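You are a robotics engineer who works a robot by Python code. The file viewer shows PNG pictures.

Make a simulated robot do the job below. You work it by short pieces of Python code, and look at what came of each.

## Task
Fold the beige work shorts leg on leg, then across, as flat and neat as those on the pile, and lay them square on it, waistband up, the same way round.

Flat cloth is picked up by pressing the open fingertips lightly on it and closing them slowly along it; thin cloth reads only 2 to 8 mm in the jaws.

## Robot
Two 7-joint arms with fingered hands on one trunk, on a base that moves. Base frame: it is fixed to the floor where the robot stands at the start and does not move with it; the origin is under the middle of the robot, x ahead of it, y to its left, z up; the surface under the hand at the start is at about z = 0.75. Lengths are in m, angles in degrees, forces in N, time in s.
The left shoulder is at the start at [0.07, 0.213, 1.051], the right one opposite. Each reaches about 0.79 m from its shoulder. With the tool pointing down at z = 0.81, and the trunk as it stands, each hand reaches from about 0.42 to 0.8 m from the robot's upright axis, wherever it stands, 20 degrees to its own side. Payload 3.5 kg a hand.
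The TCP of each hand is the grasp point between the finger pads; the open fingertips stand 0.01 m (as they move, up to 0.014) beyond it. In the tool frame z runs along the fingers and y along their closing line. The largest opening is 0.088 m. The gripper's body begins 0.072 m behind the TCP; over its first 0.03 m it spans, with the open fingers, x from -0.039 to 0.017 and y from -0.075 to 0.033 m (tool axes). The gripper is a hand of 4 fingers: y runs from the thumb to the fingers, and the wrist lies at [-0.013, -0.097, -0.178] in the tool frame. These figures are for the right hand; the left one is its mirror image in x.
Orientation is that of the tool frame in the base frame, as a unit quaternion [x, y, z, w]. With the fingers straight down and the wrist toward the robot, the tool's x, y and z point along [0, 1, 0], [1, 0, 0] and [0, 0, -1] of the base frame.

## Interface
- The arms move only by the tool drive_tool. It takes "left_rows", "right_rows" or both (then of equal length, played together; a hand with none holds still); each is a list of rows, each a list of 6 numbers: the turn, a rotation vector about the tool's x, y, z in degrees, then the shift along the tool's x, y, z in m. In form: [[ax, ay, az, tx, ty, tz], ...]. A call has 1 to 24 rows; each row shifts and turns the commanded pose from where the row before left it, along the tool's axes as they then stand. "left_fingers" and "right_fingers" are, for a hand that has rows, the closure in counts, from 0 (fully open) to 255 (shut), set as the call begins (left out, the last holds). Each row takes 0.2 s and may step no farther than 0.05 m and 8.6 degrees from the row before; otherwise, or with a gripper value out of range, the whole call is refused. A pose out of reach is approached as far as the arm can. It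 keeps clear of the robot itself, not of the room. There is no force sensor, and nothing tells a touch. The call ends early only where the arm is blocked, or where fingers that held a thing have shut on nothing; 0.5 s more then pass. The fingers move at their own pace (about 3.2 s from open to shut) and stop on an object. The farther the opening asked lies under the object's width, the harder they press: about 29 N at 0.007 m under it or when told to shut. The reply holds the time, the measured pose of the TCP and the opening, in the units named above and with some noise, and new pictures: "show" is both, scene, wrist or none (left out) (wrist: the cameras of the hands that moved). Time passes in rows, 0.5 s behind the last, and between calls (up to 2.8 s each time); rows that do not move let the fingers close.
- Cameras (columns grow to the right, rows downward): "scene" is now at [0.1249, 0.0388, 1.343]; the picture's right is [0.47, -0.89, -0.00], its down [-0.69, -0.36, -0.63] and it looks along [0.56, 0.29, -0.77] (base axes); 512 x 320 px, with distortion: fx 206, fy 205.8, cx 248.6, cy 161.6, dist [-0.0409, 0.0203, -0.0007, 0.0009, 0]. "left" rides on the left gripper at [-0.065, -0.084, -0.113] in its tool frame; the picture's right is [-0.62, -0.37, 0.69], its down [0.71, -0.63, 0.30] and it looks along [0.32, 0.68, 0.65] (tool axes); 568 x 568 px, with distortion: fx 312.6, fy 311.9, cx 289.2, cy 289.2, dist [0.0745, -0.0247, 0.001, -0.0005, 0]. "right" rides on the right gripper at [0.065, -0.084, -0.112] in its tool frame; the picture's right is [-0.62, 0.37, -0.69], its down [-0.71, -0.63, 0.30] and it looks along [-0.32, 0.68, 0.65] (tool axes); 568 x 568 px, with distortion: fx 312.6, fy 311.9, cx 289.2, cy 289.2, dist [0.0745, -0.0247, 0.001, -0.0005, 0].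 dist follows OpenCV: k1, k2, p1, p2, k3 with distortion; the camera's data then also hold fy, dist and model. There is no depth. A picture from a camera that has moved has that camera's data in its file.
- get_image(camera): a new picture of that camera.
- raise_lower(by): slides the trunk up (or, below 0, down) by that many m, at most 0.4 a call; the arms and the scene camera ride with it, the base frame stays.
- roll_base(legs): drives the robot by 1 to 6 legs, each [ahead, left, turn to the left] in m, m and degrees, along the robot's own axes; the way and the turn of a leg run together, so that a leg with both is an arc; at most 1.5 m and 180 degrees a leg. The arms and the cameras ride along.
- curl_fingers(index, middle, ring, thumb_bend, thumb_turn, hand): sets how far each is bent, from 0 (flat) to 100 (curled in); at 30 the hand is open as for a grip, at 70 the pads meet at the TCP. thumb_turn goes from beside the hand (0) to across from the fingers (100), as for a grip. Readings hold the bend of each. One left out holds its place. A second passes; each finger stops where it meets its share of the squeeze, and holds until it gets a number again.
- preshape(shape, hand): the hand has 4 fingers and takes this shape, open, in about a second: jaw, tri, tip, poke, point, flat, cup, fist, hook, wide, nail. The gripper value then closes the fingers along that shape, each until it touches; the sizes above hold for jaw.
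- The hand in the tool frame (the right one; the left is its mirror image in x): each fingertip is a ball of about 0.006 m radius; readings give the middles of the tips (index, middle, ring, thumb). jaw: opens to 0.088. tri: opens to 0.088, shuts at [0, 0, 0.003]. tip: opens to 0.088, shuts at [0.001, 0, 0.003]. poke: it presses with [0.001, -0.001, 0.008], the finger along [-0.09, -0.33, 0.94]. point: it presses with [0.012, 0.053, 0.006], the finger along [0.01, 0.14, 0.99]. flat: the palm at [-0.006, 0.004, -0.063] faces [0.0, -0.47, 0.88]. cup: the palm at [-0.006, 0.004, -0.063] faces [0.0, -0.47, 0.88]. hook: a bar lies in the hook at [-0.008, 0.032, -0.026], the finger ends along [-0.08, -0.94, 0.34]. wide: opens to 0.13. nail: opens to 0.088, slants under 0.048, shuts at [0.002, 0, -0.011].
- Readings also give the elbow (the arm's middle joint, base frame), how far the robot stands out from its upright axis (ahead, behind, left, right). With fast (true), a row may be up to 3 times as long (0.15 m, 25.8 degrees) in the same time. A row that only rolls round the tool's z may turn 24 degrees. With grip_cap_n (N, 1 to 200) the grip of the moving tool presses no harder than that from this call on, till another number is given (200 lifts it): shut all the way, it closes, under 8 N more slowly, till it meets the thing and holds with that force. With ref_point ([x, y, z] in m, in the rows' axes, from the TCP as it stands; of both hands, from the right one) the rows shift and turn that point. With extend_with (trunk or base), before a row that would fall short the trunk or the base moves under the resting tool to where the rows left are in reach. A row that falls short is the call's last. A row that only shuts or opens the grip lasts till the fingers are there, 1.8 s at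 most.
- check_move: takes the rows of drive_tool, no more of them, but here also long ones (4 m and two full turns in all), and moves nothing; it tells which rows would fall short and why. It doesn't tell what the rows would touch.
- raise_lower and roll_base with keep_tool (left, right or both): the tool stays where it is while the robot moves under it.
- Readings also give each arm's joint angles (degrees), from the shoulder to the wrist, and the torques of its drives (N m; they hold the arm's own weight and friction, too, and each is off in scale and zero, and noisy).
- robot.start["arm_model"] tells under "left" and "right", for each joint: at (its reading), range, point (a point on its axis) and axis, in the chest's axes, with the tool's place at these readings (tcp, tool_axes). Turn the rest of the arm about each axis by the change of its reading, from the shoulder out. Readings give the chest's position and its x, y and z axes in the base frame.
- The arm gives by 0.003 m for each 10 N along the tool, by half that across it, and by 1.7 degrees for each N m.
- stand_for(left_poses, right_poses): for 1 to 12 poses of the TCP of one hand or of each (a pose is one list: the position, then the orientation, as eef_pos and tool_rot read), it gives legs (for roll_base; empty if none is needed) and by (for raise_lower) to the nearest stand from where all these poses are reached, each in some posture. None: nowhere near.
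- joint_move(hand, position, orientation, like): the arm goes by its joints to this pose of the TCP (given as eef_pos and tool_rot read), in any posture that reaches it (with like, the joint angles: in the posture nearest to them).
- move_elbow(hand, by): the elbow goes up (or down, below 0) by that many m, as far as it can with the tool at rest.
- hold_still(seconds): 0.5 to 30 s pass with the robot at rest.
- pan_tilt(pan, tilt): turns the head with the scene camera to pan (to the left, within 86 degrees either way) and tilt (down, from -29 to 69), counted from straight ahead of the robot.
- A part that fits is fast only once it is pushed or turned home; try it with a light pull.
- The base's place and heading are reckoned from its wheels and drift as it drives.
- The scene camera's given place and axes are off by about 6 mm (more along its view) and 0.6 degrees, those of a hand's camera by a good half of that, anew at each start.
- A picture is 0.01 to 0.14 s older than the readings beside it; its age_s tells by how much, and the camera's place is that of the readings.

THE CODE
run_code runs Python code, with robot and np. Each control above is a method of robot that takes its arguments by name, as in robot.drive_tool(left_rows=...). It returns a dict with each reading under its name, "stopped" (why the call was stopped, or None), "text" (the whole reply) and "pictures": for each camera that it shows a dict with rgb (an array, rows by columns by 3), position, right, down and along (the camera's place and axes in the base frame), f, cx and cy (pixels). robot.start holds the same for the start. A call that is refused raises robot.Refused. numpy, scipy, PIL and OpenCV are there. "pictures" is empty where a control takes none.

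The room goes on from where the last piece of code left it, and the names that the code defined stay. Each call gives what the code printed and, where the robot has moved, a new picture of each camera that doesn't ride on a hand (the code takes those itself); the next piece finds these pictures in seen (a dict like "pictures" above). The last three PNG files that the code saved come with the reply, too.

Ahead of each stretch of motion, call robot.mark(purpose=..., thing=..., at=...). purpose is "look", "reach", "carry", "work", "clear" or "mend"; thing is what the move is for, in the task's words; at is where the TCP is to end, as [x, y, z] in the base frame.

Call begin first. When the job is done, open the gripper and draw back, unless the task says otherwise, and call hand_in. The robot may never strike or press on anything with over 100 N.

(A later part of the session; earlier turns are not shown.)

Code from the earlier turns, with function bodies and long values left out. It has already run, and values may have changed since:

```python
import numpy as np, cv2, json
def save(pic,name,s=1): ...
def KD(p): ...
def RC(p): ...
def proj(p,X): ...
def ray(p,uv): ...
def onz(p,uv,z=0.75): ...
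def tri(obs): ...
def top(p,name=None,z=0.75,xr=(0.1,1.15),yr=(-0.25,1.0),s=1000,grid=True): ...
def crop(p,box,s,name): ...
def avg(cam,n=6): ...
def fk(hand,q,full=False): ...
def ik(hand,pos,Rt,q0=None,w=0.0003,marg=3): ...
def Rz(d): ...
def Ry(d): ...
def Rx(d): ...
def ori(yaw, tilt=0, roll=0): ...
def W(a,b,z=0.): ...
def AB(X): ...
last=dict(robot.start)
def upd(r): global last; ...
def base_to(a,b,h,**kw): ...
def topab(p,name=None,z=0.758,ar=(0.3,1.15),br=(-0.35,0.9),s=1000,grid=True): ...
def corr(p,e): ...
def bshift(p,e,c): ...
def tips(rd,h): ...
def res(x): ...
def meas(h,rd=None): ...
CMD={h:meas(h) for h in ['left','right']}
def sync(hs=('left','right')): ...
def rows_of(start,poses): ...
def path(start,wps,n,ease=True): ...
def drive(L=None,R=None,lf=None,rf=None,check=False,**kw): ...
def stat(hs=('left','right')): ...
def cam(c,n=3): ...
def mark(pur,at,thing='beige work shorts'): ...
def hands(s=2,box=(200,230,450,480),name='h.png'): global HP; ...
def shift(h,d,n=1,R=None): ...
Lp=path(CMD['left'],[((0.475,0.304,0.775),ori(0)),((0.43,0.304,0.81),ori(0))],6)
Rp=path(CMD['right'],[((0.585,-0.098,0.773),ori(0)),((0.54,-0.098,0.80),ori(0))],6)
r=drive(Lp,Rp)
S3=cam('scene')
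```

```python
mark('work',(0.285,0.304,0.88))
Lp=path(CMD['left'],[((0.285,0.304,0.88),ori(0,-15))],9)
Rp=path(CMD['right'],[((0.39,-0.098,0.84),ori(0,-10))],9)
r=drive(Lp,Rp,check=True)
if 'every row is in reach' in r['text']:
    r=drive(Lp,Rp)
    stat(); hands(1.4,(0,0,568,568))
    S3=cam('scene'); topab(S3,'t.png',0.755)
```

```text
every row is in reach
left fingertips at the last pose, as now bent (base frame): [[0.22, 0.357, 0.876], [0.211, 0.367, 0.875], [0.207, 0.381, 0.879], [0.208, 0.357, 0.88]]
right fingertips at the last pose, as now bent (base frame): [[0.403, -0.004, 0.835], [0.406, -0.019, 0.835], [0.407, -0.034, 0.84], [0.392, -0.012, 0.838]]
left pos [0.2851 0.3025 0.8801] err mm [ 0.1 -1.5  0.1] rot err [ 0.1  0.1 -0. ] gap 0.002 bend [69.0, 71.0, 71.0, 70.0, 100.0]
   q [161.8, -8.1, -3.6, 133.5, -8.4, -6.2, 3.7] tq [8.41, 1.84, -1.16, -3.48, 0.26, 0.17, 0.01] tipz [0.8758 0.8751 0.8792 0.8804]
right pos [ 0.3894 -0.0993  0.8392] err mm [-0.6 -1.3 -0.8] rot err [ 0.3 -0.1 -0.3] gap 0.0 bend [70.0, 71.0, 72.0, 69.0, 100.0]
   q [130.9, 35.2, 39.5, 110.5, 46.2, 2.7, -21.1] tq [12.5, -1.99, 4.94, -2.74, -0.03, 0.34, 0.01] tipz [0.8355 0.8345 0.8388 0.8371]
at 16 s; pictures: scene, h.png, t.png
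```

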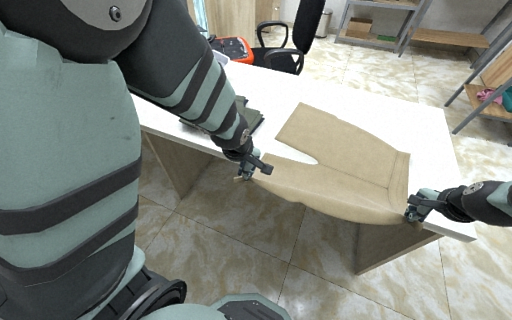

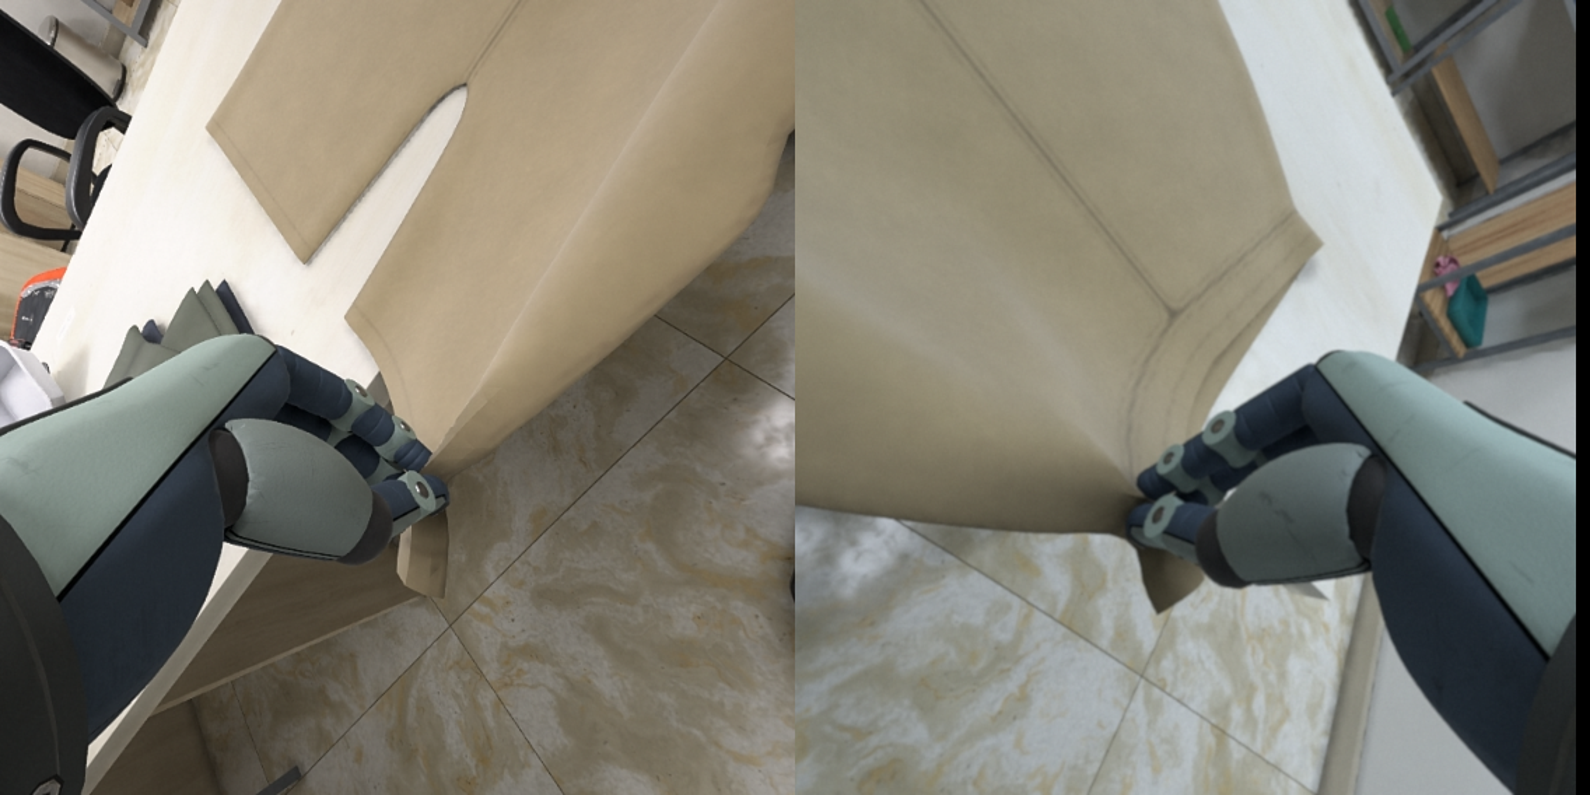

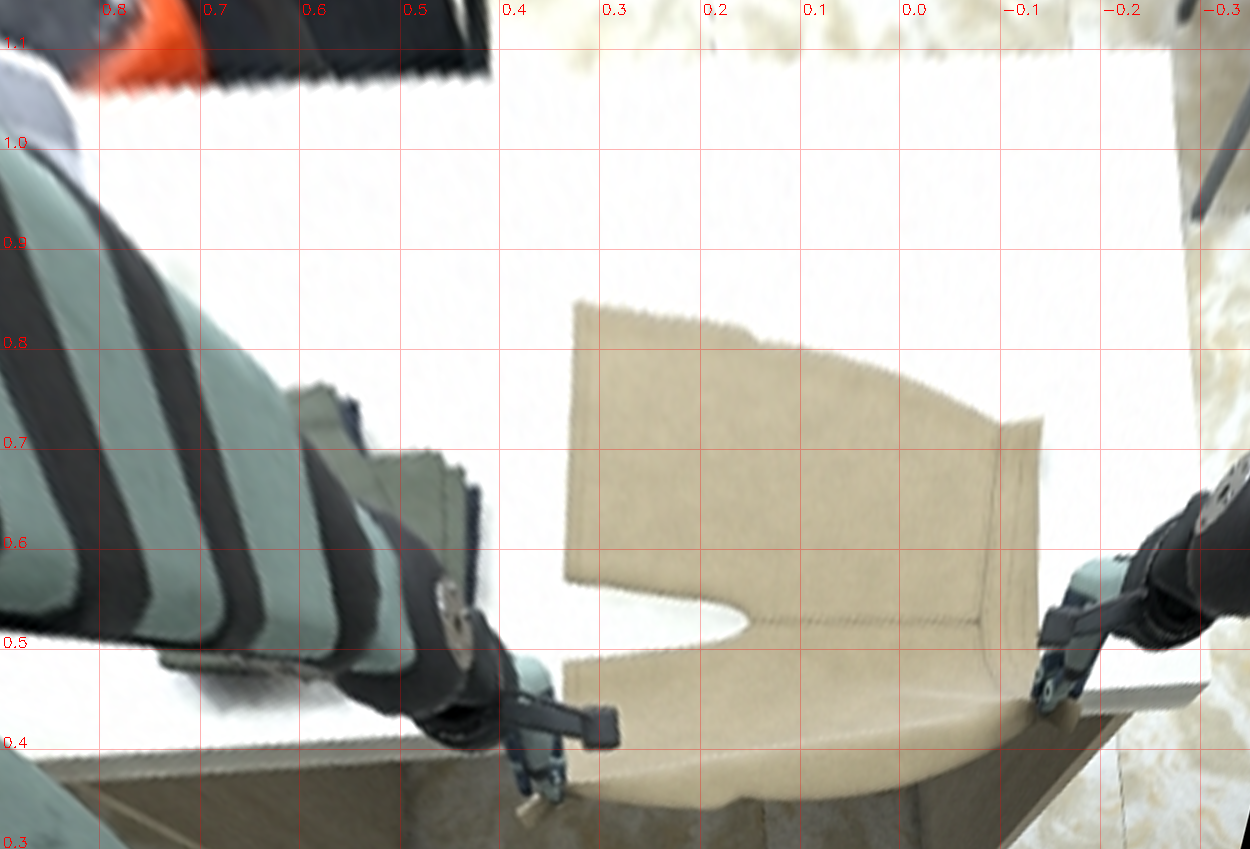

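```python
def onab(p,uv,z): return AB(onz(p,uv,z))
k=1.4
print('crotch',onab(HP['left'],[(466/k,84/k)],0.752),'fho',onab(HP['left'],[(206/k,127/k)],0.758),'fhi',onab(HP['left'],[(304/k,265/k)],0.755))
print('sw',onab(HP['right'],[((1173-795)/k+10,313/k)],0.7535),'fw',onab(HP['right'],[((1322-795)/k+10,243/k)],0.769))
def ikw(h,p,R,base,q0=None,cz=1.051):
    a,b,hd=base
    return ik(h,(np.array(p)-np.array([a,b,cz]))@Rz(hd),Rz(-hd)@R,last[h+'_joint angles'] if q0 is None else q0)
for a,tl_ in [(0.527,-20),(0.55,-15),(0.55,-20),(0.57,-10)]:
    for b0 in [-0.116,0.14]:
        q,e,an=ikw('left',(a,0.304,1.0),ori(0,tl_),(b0,0.115,0)); print(a,tl_,b0,q.round(0),round(e,4),round(an,1))
for tl_ in [-20,-30,-40]:
    q,e,an=ikw('left',(0.795,0.30,0.77),ori(0,tl_),(0.14,0.115,0)); print(tl_,q.round(0),round(e,4),round(an,1))
    q,e,an=ikw('right',(0.68,-0.098,0.77),ori(0,tl_),(0.14,0.115,0)); print(tl_,q.round(0),round(e,4),round(an,1))
q,e,an=ikw('right',(0.54,-0.098,0.9),ori(0,-20),(0.14,0.115,0)); print(tl_,q.round(0),round(e,4),round(an,1))
```

```text
crotch [[0.5288 0.1467 0.752 ]] fho [[0.8438 0.3174 0.758 ]] fhi [[0.5672 0.3315 0.755 ]]
sw [[ 0.5289 -0.0796  0.7535]] fw [[ 0.7064 -0.1353  0.769 ]]
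0.527 -20 -0.116 [128.  -1.  -1.  45.  -4. -65.   4.] 0.0001 0.0
0.527 -20 0.14 [167. -20. -26. 117. -42. -39.  12.] 0.0169 5.6
0.55 -15 -0.116 [126.  -1.  -2.  42.  -4. -62.   4.] 0.0001 0.0
0.55 -15 0.14 [167. -20. -25. 117. -39. -33.  11.] 0.0154 4.9
0.55 -20 -0.116 [117.  -1.  -0.  25.  -2. -75.   2.] 0.0002 0.1
0.55 -20 0.14 [167. -20. -23. 115. -38. -38.  13.] 0.0087 2.8
0.57 -10 -0.116 [124.  -1.  -2.  41.  -4. -57.   4.] 0.0001 0.0
0.57 -10 0.14 [167. -20. -24. 118. -37. -27.  10.] 0.0145 4.3
-20 [105.  -2.  -3.  47.  -4. -41.   5.] 0.0001 0.0
-20 [116.  26.  38.  89.  42.  -9. -27.] 0.0 0.0
-30 [ 88.  -1.  -0.  12.  -0. -68.   2.] 0.0034 1.0
-30 [113.  20.  36.  76.  45. -25. -31.] 0.0 0.0
-40 [ 88.  -1.   0.  11.  -0. -74.   2.] 0.0207 6.0
-40 [110.  11.  27.  62.  44. -45. -32.] 0.0 0.0
-40 [148.  41.  41. 127.  57. -13. -13.] 0.0 0.0
at 16 s; pictures: none, as the robot has not moved
```

```python
for b0 in [-0.116,0.115]:
    q,e,an=ikw('left',(0.562,0.30,0.992),ori(0,-15),(b0,0.115,0)); print(q.round(0),round(e,4),round(an,1))
def arc(c,b0,b1,r0,r1,t0,t1,k=5,z0=0.755):
    return [np.array([c-(r0+(r1-r0)*s)*np.cos(np.radians(t0+(t1-t0)*s)),b0+(b1-b0)*s,z0+(r0+(r1-r0)*s)*np.sin(np.radians(t0+(t1-t0)*s))]) for s in np.arange(1,k+1)/k]
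Lw=[(p,ori(0,-15)) for p in arc(0.529,0.304,0.299,0.27,0.243,27.2,98)]
Rw=[(p,ori(0,-10-1.4*(i+1))) for i,p in enumerate(arc(0.529,-0.098,-0.100,0.16,0.143,31.5,98))]
Lp=path(CMD['left'],Lw,13); Rp=path(CMD['right'],Rw,13)
print(Lw[-1][0],Rw[-1][0],[round(np.linalg.norm(l[0]-r_[0]),3) for l,r_ in zip(Lp,Rp)])
r=drive(Lp,Rp,check=True)
if 'every row is in reach' in r['text']:
    mark('work',Lw[-1][0])
    r=drive(Lp,Rp)
    stat(); hands(1.4,(0,0,568,568))
    S3=cam('scene'); save(S3,'s.png',2.5)
```

```text
[121.  -1.  -1.  34.  -3. -65.   4.] 0.0001 0.0
[167. -20. -18. 115. -31. -30.  12.] 0.0003 0.1
[0.5628 0.299  0.9956] [ 0.5489 -0.1     0.8966] [np.float64(0.417), np.float64(0.417), np.float64(0.416), np.float64(0.416), np.float64(0.415), np.float64(0.415), np.float64(0.414), np.float64(0.413), np.float64(0.413), np.float64(0.412), np.float64(0.412), np.float64(0.412), np.float64(0.411)]
every row is in reach
left fingertips at the last pose, as now bent (base frame): [[0.492, 0.413, 0.991], [0.483, 0.424, 0.991], [0.479, 0.437, 0.994], [0.48, 0.414, 0.995]]
right fingertips at the last pose, as now bent (base frame): [[0.557, 0.028, 0.892], [0.561, 0.014, 0.891], [0.562, 0.0, 0.896], [0.547, 0.021, 0.896]]
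left pos [0.563  0.2969 0.9962] err mm [ 0.1 -2.1  0.6] rot err [ 0.3 -0.  -0.2] gap 0.002 bend [69.0, 71.0, 71.0, 70.0, 100.0]
   q [122.3, -1.6, -2.7, 35.8, -5.9, -64.1, 6.6] tq [17.85, 0.43, -0.15, -6.11, 0.18, 0.28, 0.02] tipz [0.9919 0.9912 0.9954 0.9964]
right pos [ 0.5489 -0.1013  0.8966] err mm [-0.  -1.3 -0. ] rot err [ 0.  -0.2  0.1] gap 0.0 bend [70.0, 71.0, 72.0, 69.0, 100.0]
   q [112.6, 5.9, 31.6, 36.9, 47.5, -44.7, -42.5] tq [16.5, 0.98, 1.48, -4.94, -0.35, 0.23, 0.04] tipz [0.892  0.8918 0.8964 0.8965]
at 20 s; pictures: scene, h.png, s.png
```

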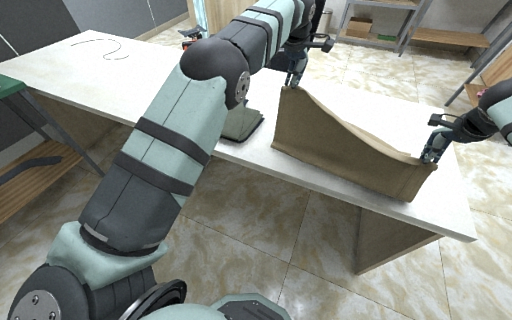

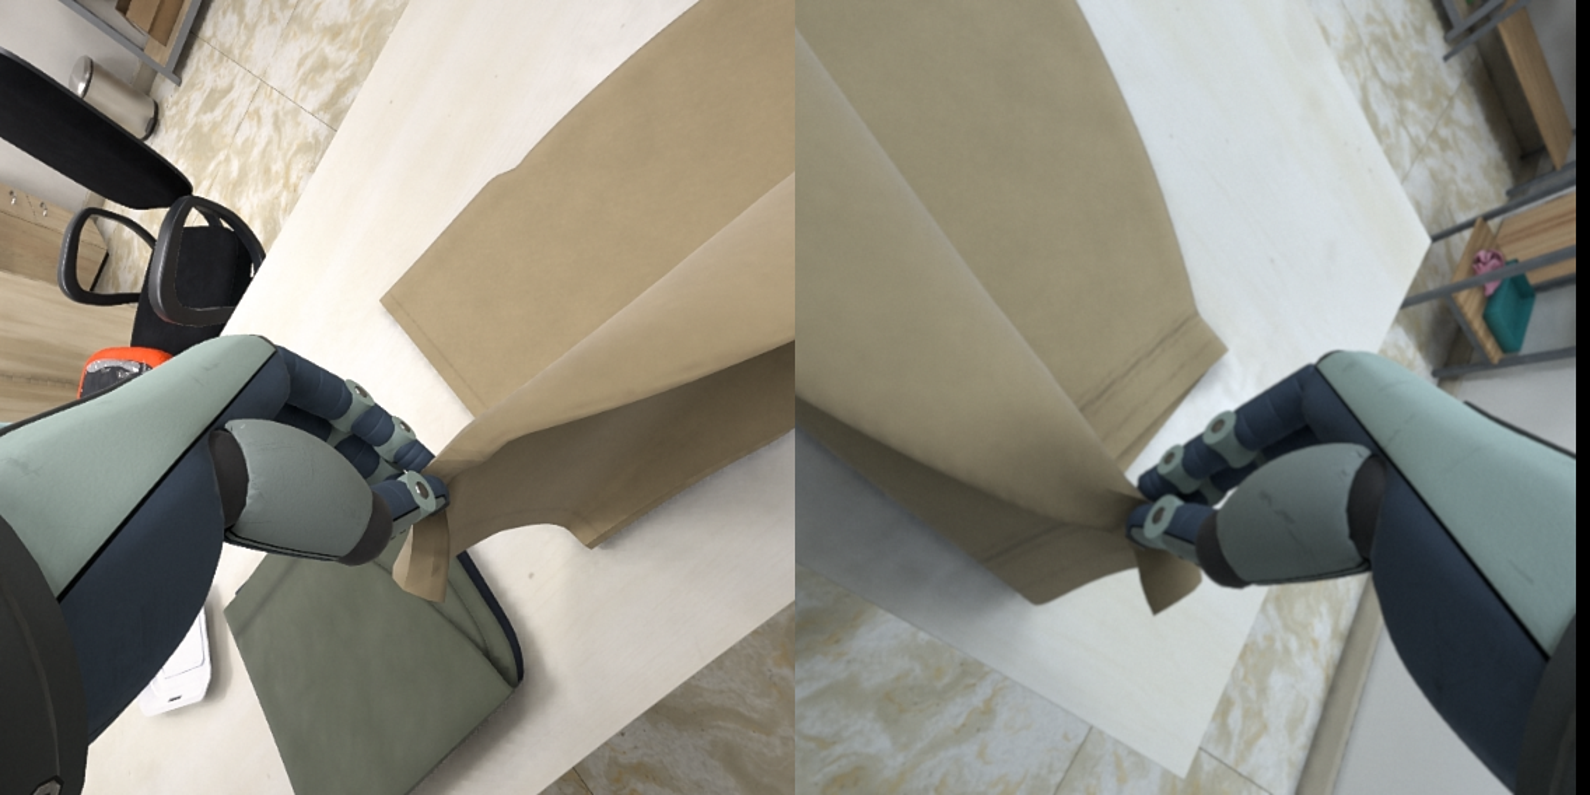

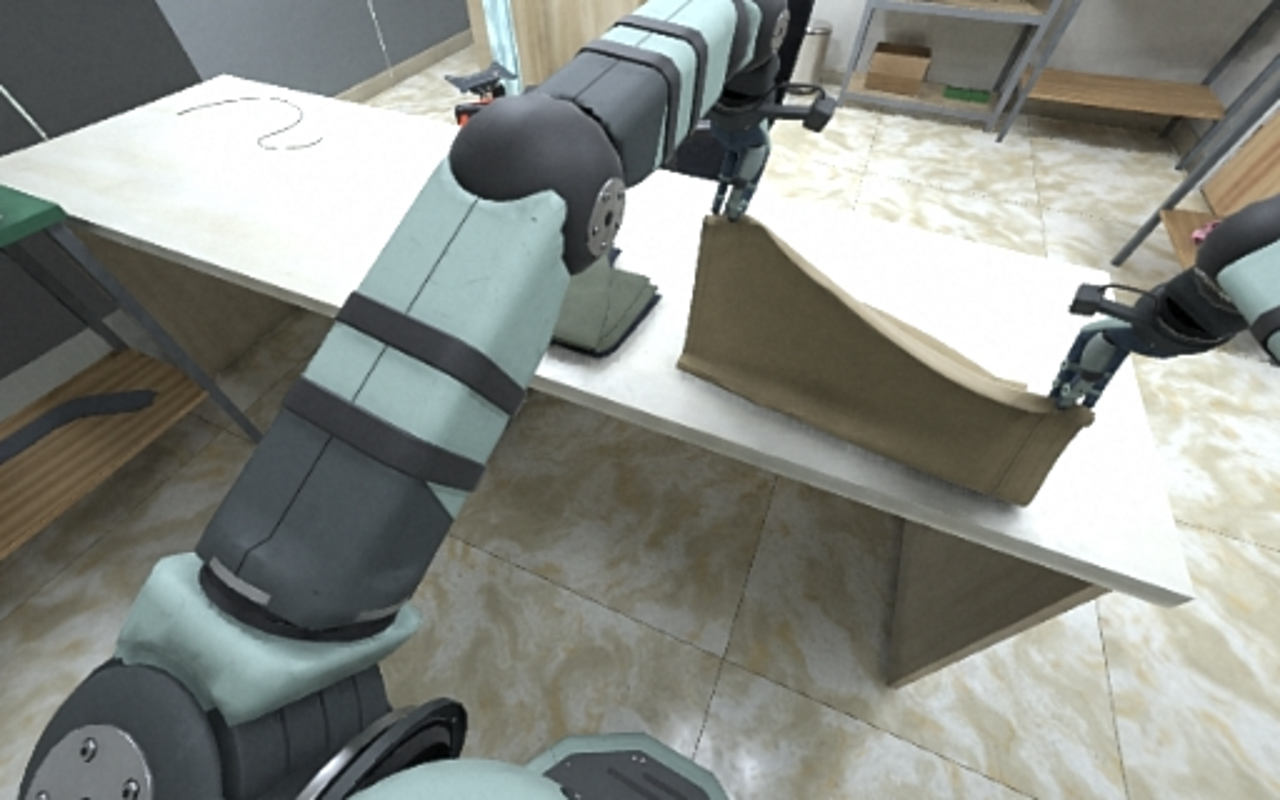

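```python
HPa=dict(HP)
print('fho',onab(HP['left'],[(380/k,300/k)],0.758),'fw',onab(HP['right'],[((1227-795)/k+10,349/k)],0.769))
print(AB([*last['robot x, y, heading'][:2],0]),last['robot x, y, heading'])
mark('work',(0.79,0.29,0.775))
r=base_to(0.118,0.118,0,keep_tool='both')
print(r['text']); stat()
hands(1.4,(0,0,568,568))
S3=cam('scene'); save(S3,'s.png',2.5)
```

```text
fho [[0.8511 0.323  0.758 ]] fw [[ 0.7141 -0.1368  0.769 ]]
[-0.1188  0.1176  0.    ] [-0.1419, 0.0884, 12.4]
t: 25.8
left_eef_pos: [0.4873, 0.4144, 0.9955]
left_tool_rot: [0.618, 0.775, -0.101, -0.085]
left_finger_gap: 0.002
left_shape: jaw
left_bend: [69.0, 71.0, 71.0, 70.0, 100.0]
left_fingertips: [[-0.0031, 0.0086, 0.0021], [0.0093, 0.0031, 0.0044], [0.0226, 0.0011, 0.0007], [-0.0003, -0.0032, 0.0006]]
left_joint angles: [170.1, -18.5, -14.9, 116.7, -27.4, -31.3, 11.4]
left_joint torques: [8.64, 3.26, -2.06, -5.06, 0.41, 0.24, 0.0]
left_elbow: [0.208, 0.2939, 1.3238]
right_eef_pos: [0.5627, 0.0227, 0.8962]
right_tool_rot: [0.616, 0.773, -0.115, -0.096]
right_finger_gap: 0.0
right_shape: jaw
right_bend: [70.0, 71.0, 72.0, 69.0, 100.0]
right_fingertips: [[0.0051, 0.0021, 0.0042], [-0.0087, 0.0028, 0.0042], [-0.0228, -0.0005, 0.0004], [0.0007, -0.0102, 0.0032]]
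right_joint angles: [143.9, 42.2, 44.1, 123.1, 58.9, -9.6, -16.3]
right_joint torques: [8.95, -3.37, 4.82, -2.85, -0.1, 0.35, -0.01]
right_elbow: [0.4, -0.198, 1.227]
trunk travel left (down, up): [-0.614, 0.226]
robot x, y, heading: [0.0914, 0.1368, 13.0]
stands out: [0.5, 0.26, 0.28, 0.47]
chest position: [0.0965, 0.1382, 1.0512]
chest axes: [[0.9746, 0.2238, -0.0025], [-0.2238, 0.9746, 0.0008], [0.0026, -0.0002, 1.0]]
head pan, tilt: [27.7, 50.5]
left pos [0.567  0.2961 0.9955] err mm [ 4.2 -2.9 -0.1] rot err [0.4 0.2 0. ] gap 0.002 bend [69.0, 71.0, 71.0, 70.0, 100.0]
   q [170.1, -18.5, -14.9, 116.7, -27.4, -31.3, 11.4] tq [8.64, 3.26, -2.06, -5.06, 0.41, 0.24, 0.0] tipz [0.9912 0.9905 0.9947 0.9958]
right pos [ 0.5537 -0.1025  0.8962] err mm [ 4.8 -2.5 -0.4] rot err [0.4 0.2 0. ] gap 0.0 bend [70.0, 71.0, 72.0, 69.0, 100.0]
   q [143.9, 42.2, 44.1, 123.1, 58.9, -9.6, -16.3] tq [8.95, -3.37, 4.82, -2.85, -0.1, 0.35, -0.01] tipz [0.8916 0.8913 0.8958 0.8962]
at 26 s; pictures: scene, h.png, s.png
```

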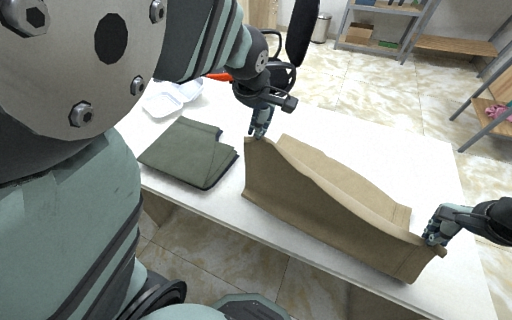

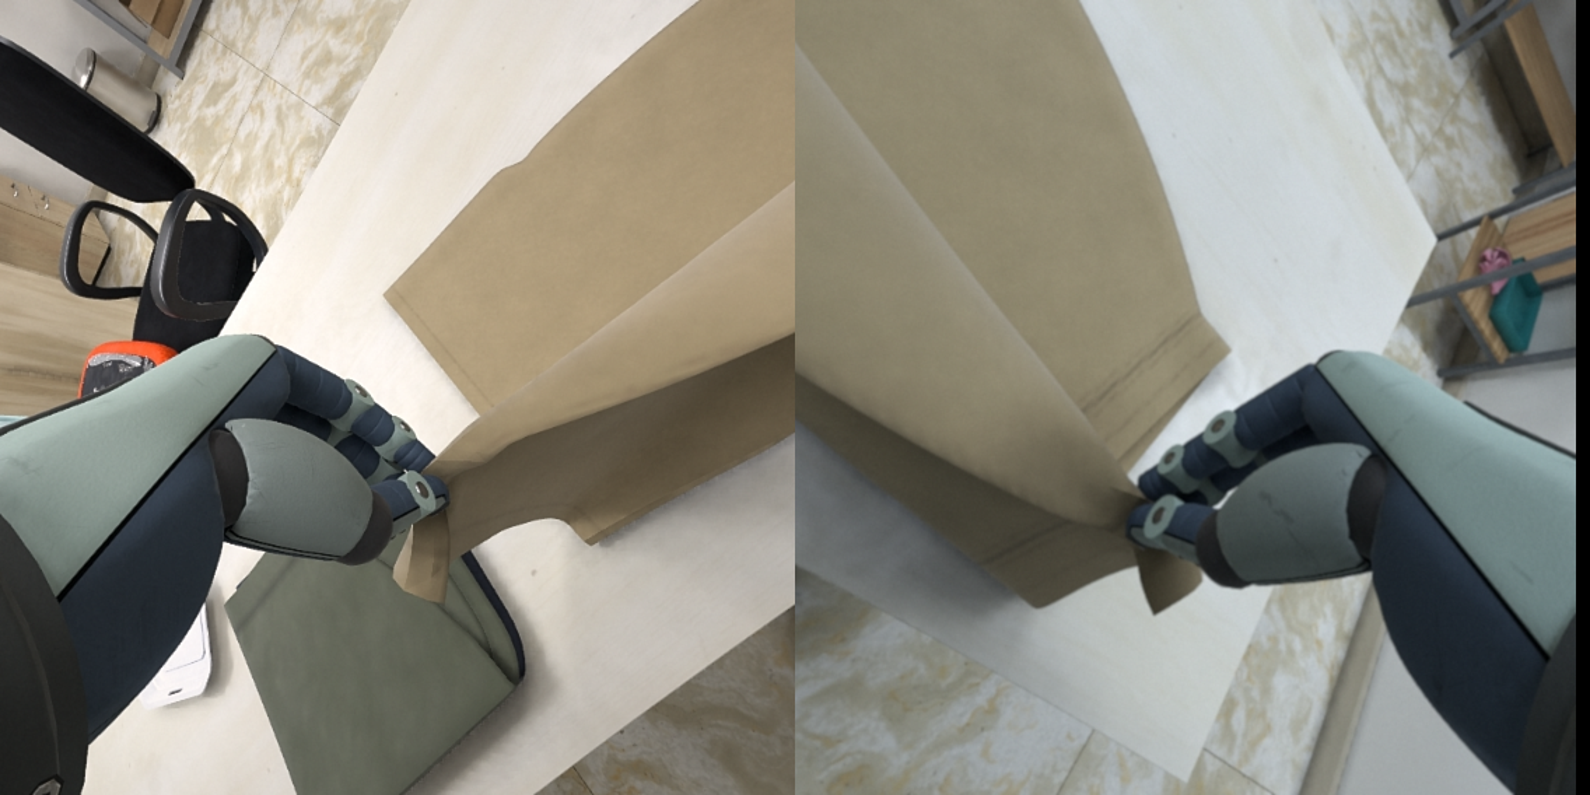

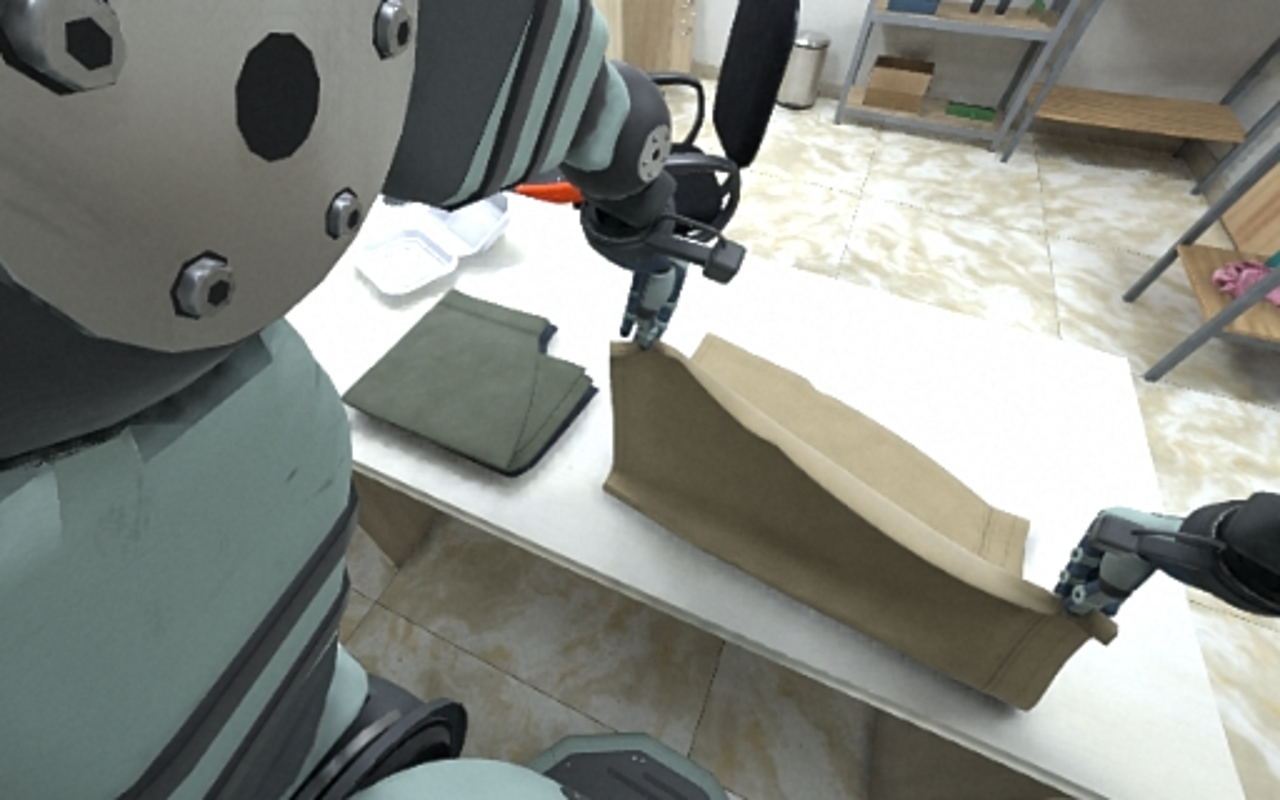

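```python
sync()
print('fho',onab(HP['left'],[(384/k,295/k)],0.758),'fw',onab(HP['right'],[((1230-795)/k+10,350/k)],0.769))
Lw=[(p,ori(0,t)) for p,t in zip(arc(0.532,0.296,0.287,0.243,0.262,98,172),[-23,-28,-27,-25,-22])]
Rw=[(p,ori(0,t)) for p,t in zip(arc(0.532,-0.1025,-0.103,0.143,0.143,99,168),[-24,-31,-38,-44,-48])]
Lp=path(CMD['left'],Lw,14); Rp=path(CMD['right'],Rw,14)
print(Lw[-1][0],Rw[-1][0],[float(round(np.linalg.norm(l[0]-r_[0]),3)) for l,r_ in zip(Lp,Rp)])
r=drive(Lp,Rp,check=True)
if 'every row is in reach' in r['text']:
    mark('work',Lw[-1][0])
    r=drive(Lp,Rp)
    stat(); hands(1.4,(0,0,568,568))
    S3=cam('scene'); topab(S3,'t.png',0.757,(0.4,1.0),(-0.25,0.5),1600)
```

```text
fho [[0.8532 0.316  0.758 ]] fw [[ 0.7185 -0.139   0.769 ]]
[0.7915 0.287  0.7915] [ 0.6719 -0.103   0.7847] [0.411, 0.411, 0.411, 0.41, 0.41, 0.41, 0.409, 0.409, 0.409, 0.409, 0.408, 0.408, 0.408, 0.408]
every row is in reach
left fingertips at the last pose, as now bent (base frame): [[0.718, 0.455, 0.786], [0.709, 0.465, 0.787], [0.706, 0.479, 0.79], [0.707, 0.455, 0.792]]
right fingertips at the last pose, as now bent (base frame): [[0.677, 0.054, 0.781], [0.681, 0.04, 0.78], [0.684, 0.027, 0.786], [0.671, 0.047, 0.791]]
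left pos [0.7932 0.2876 0.791 ] err mm [ 1.8  0.6 -0.5] rot err [-0.2 -0.2 -0. ] gap 0.002 bend [69.0, 71.0, 71.0, 70.0, 100.0]
   q [102.5, -3.9, -8.0, 36.1, -12.6, -50.2, 14.0] tq [19.71, 0.6, -0.48, -5.22, 0.08, 0.31, 0.04] tipz [0.7859 0.7857 0.7899 0.7916]
right pos [ 0.6736 -0.102   0.7857] err mm [1.8 1.  1. ] rot err [-0.   0.2  0.2] gap 0.0 bend [70.0, 71.0, 72.0, 69.0, 100.0]
   q [103.0, 2.8, 19.3, 41.5, 50.7, -65.5, -42.5] tq [16.44, 1.12, 0.93, -3.77, 0.16, -0.02, 0.1] tipz [0.7823 0.7815 0.7858 0.7912]
at 30 s; pictures: scene, h.png, t.png
```

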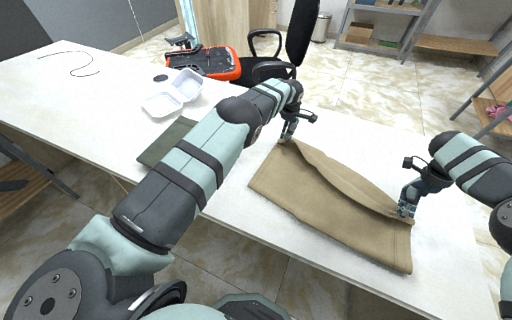

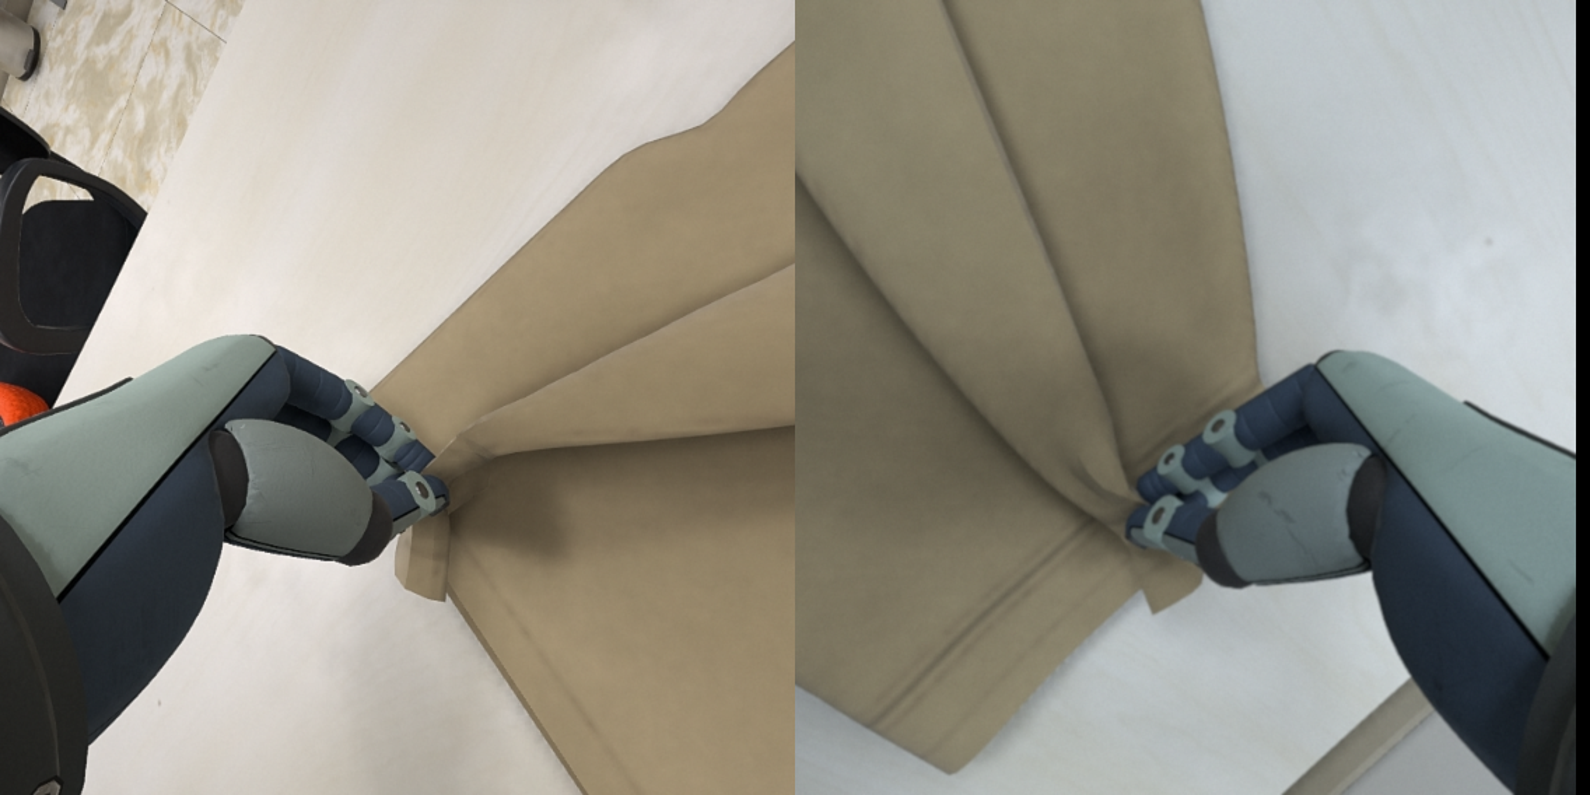

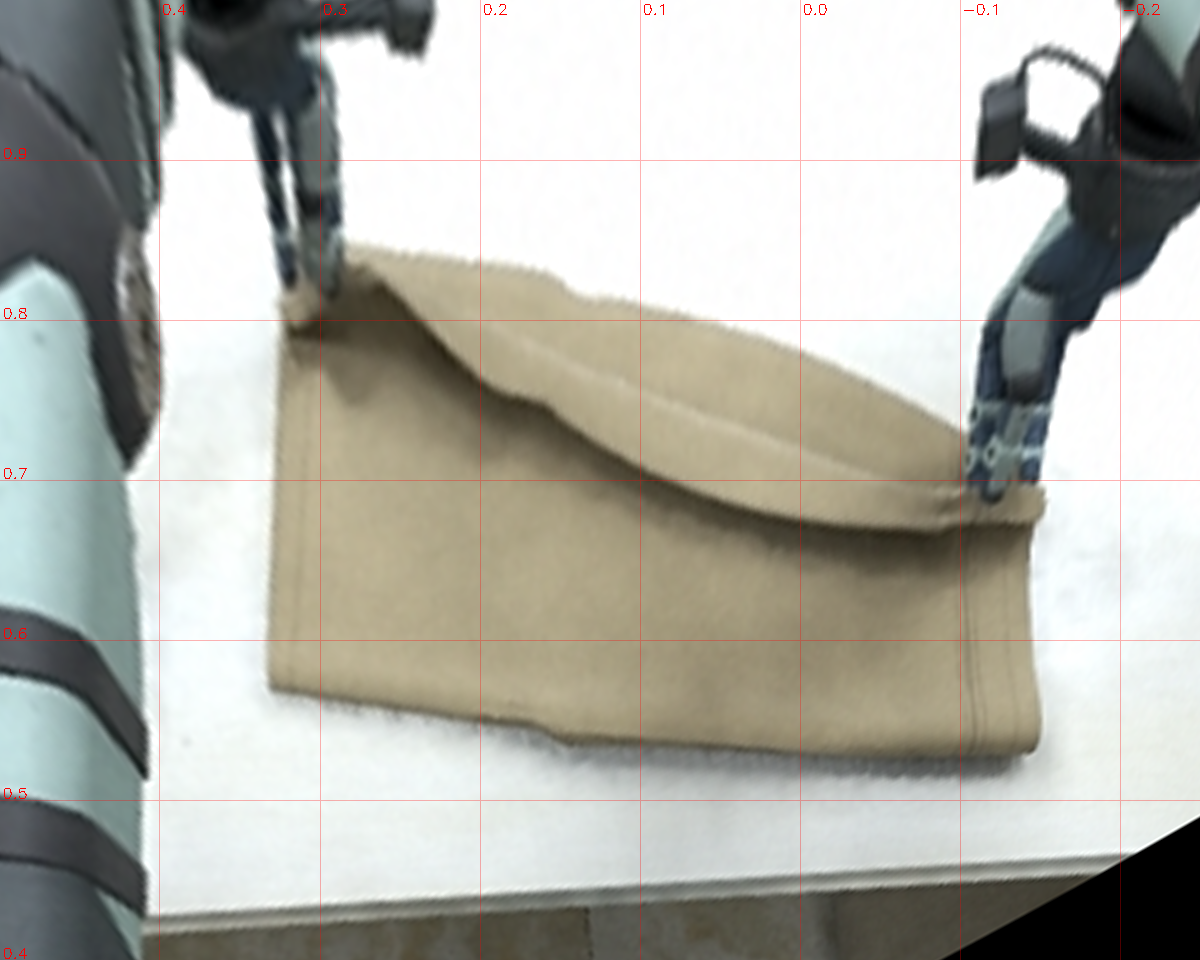

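```python
mark('clear',(0.80,0.287,0.79))
Lp=path(CMD['left'],[((0.800,0.287,0.784),ori(0,-15))],6)
Rp=path(CMD['right'],[((0.680,-0.103,0.784),ori(0,-30))],6)
r=drive(Lp,Rp,lf=150,rf=150)
stat(); hands(1.4,(0,0,568,568))
S3=cam('scene'); topab(S3,'t.png',0.757,(0.4,1.0),(-0.25,0.5),1600)
```

```text
left pos [0.8017 0.2871 0.7837] err mm [ 1.7  0.1 -0.3] rot err [-0.1 -0.1 -0. ] gap 0.0364 bend [53.0, 54.0, 54.0, 54.0, 100.0]
   q [106.2, -5.8, -10.2, 46.6, -12.0, -36.5, 14.1] tq [18.69, 1.08, -0.5, -5.53, 0.22, 0.24, 0.02] tipz [0.7749 0.7751 0.7772 0.7878]
right pos [ 0.6822 -0.1028  0.7849] err mm [2.2 0.2 0.9] rot err [ 0.3 -0.   0.1] gap 0.0362 bend [53.0, 53.0, 54.0, 54.0, 100.0]
   q [112.1, 20.8, 41.4, 70.9, 52.0, -26.4, -36.8] tq [14.62, -0.08, 3.97, -2.68, -0.28, 0.19, 0.15] tipz [0.7695 0.7699 0.7729 0.7951]
at 32 s; pictures: scene, h.png, t.png
```

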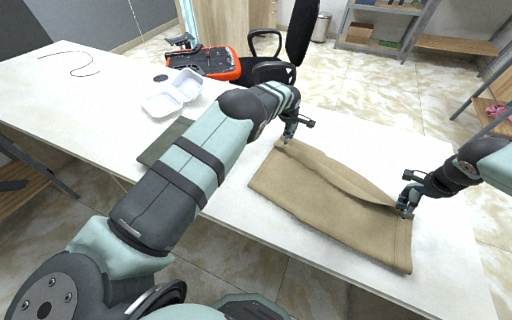

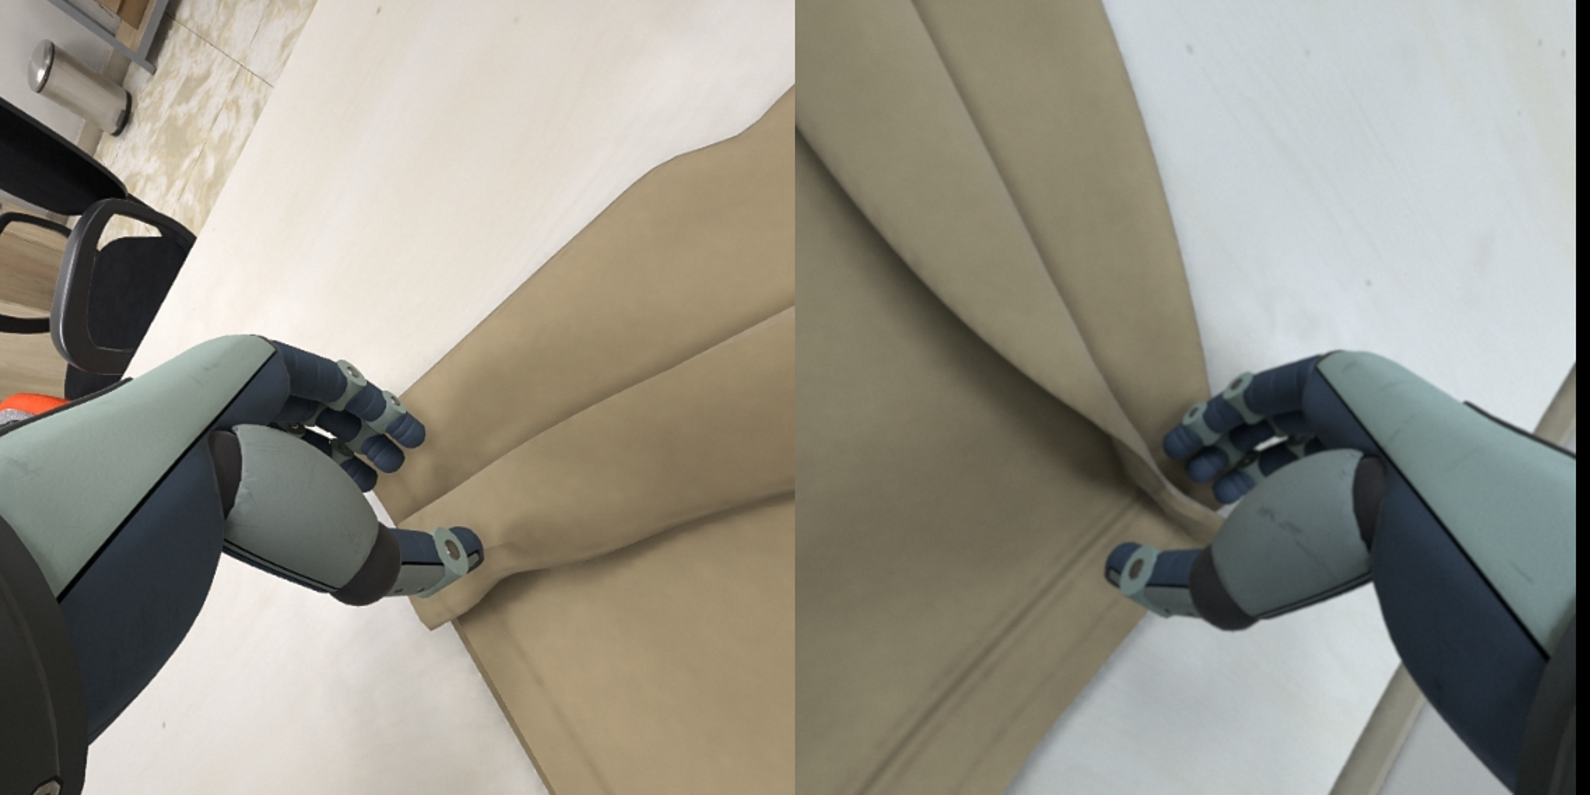

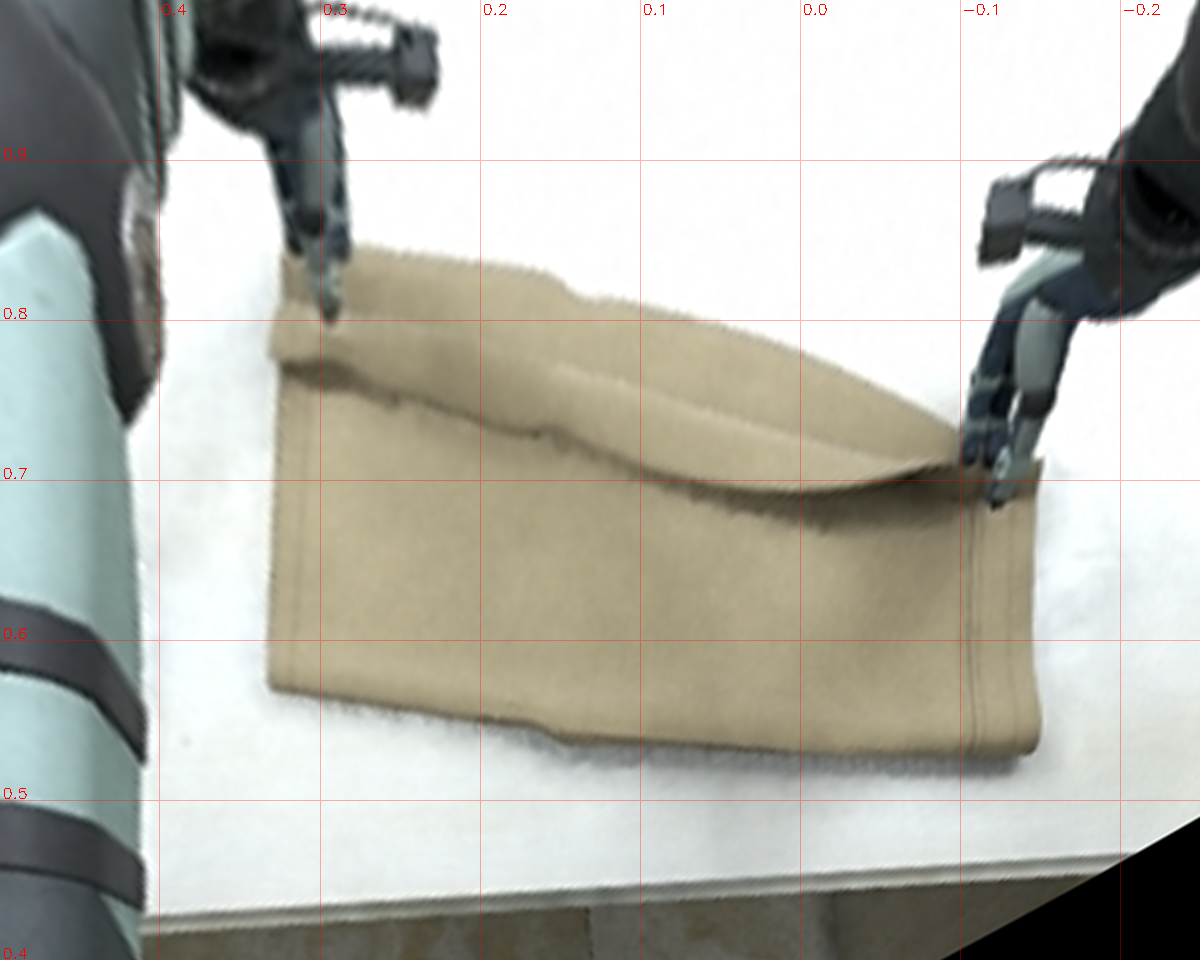

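```python
mark('work',(0.745,-0.095,0.785))
Lp=path(CMD['left'],[((0.80,0.288,0.81),ori(0,-8)),((0.785,0.29,0.835),ori(0,0))],8)
Rp=path(CMD['right'],[((0.70,-0.10,0.787),ori(0,-5)),((0.745,-0.09,0.788),ori(0,12))],8)
r=drive(Lp,Rp)
stat(); hands(1.4,(0,0,568,568))
S3=cam('scene'); topab(S3,'t.png',0.757,(0.4,1.0),(-0.25,0.5),1600)
```

```text
Traceback (most recent call last):
  File "code20", line 5, in <module>
    r=drive(Lp,Rp)
  File "code8", line 30, in drive
    r=upd(robot.drive_tool(**a,**kw))
          ~~~~~~~~~~~~~~~~^^^^^^^^^^
Refused: row 4 steps farther than a row can; nothing moved
at 32 s; pictures: scene
```

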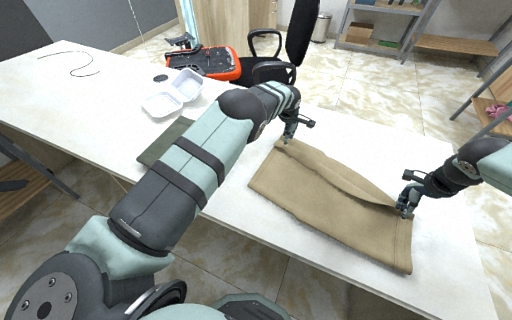

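```python
Lp=path(CMD['left'],[((0.80,0.288,0.81),ori(0,-8)),((0.785,0.29,0.835),ori(0,0))],10)
Rp=path(CMD['right'],[((0.70,-0.10,0.787),ori(0,-5)),((0.745,-0.09,0.788),ori(0,12))],10)
r=drive(Lp,Rp)
stat(); hands(1.4,(0,0,568,568))
S3=cam('scene'); topab(S3,'t.png',0.757,(0.4,1.0),(-0.25,0.5),1600)
```

```text
left pos [0.7866 0.2906 0.8351] err mm [1.6 0.6 0.1] rot err [-0.1  0.2  0.3] gap 0.0364 bend [53.0, 54.0, 54.0, 54.0, 100.0]
   q [123.7, -10.5, -11.5, 76.9, -11.2, -9.5, 13.2] tq [16.87, 1.6, -1.38, -4.59, 0.21, 0.45, 0.06] tipz [0.8323 0.8324 0.8348 0.8327]
right pos [ 0.7468 -0.0898  0.7882] err mm [1.8 0.2 0.2] rot err [-0.2  0.1 -0.2] gap 0.0362 bend [53.0, 53.0, 54.0, 54.0, 100.0]
   q [112.0, 33.1, 42.5, 96.1, 28.5, 28.0, -32.8] tq [12.98, -1.39, 5.3, -1.82, -0.57, 0.48, 0.05] tipz [0.7893 0.7909 0.793  0.7807]
at 35 s; pictures: scene, h.png, t.png
```

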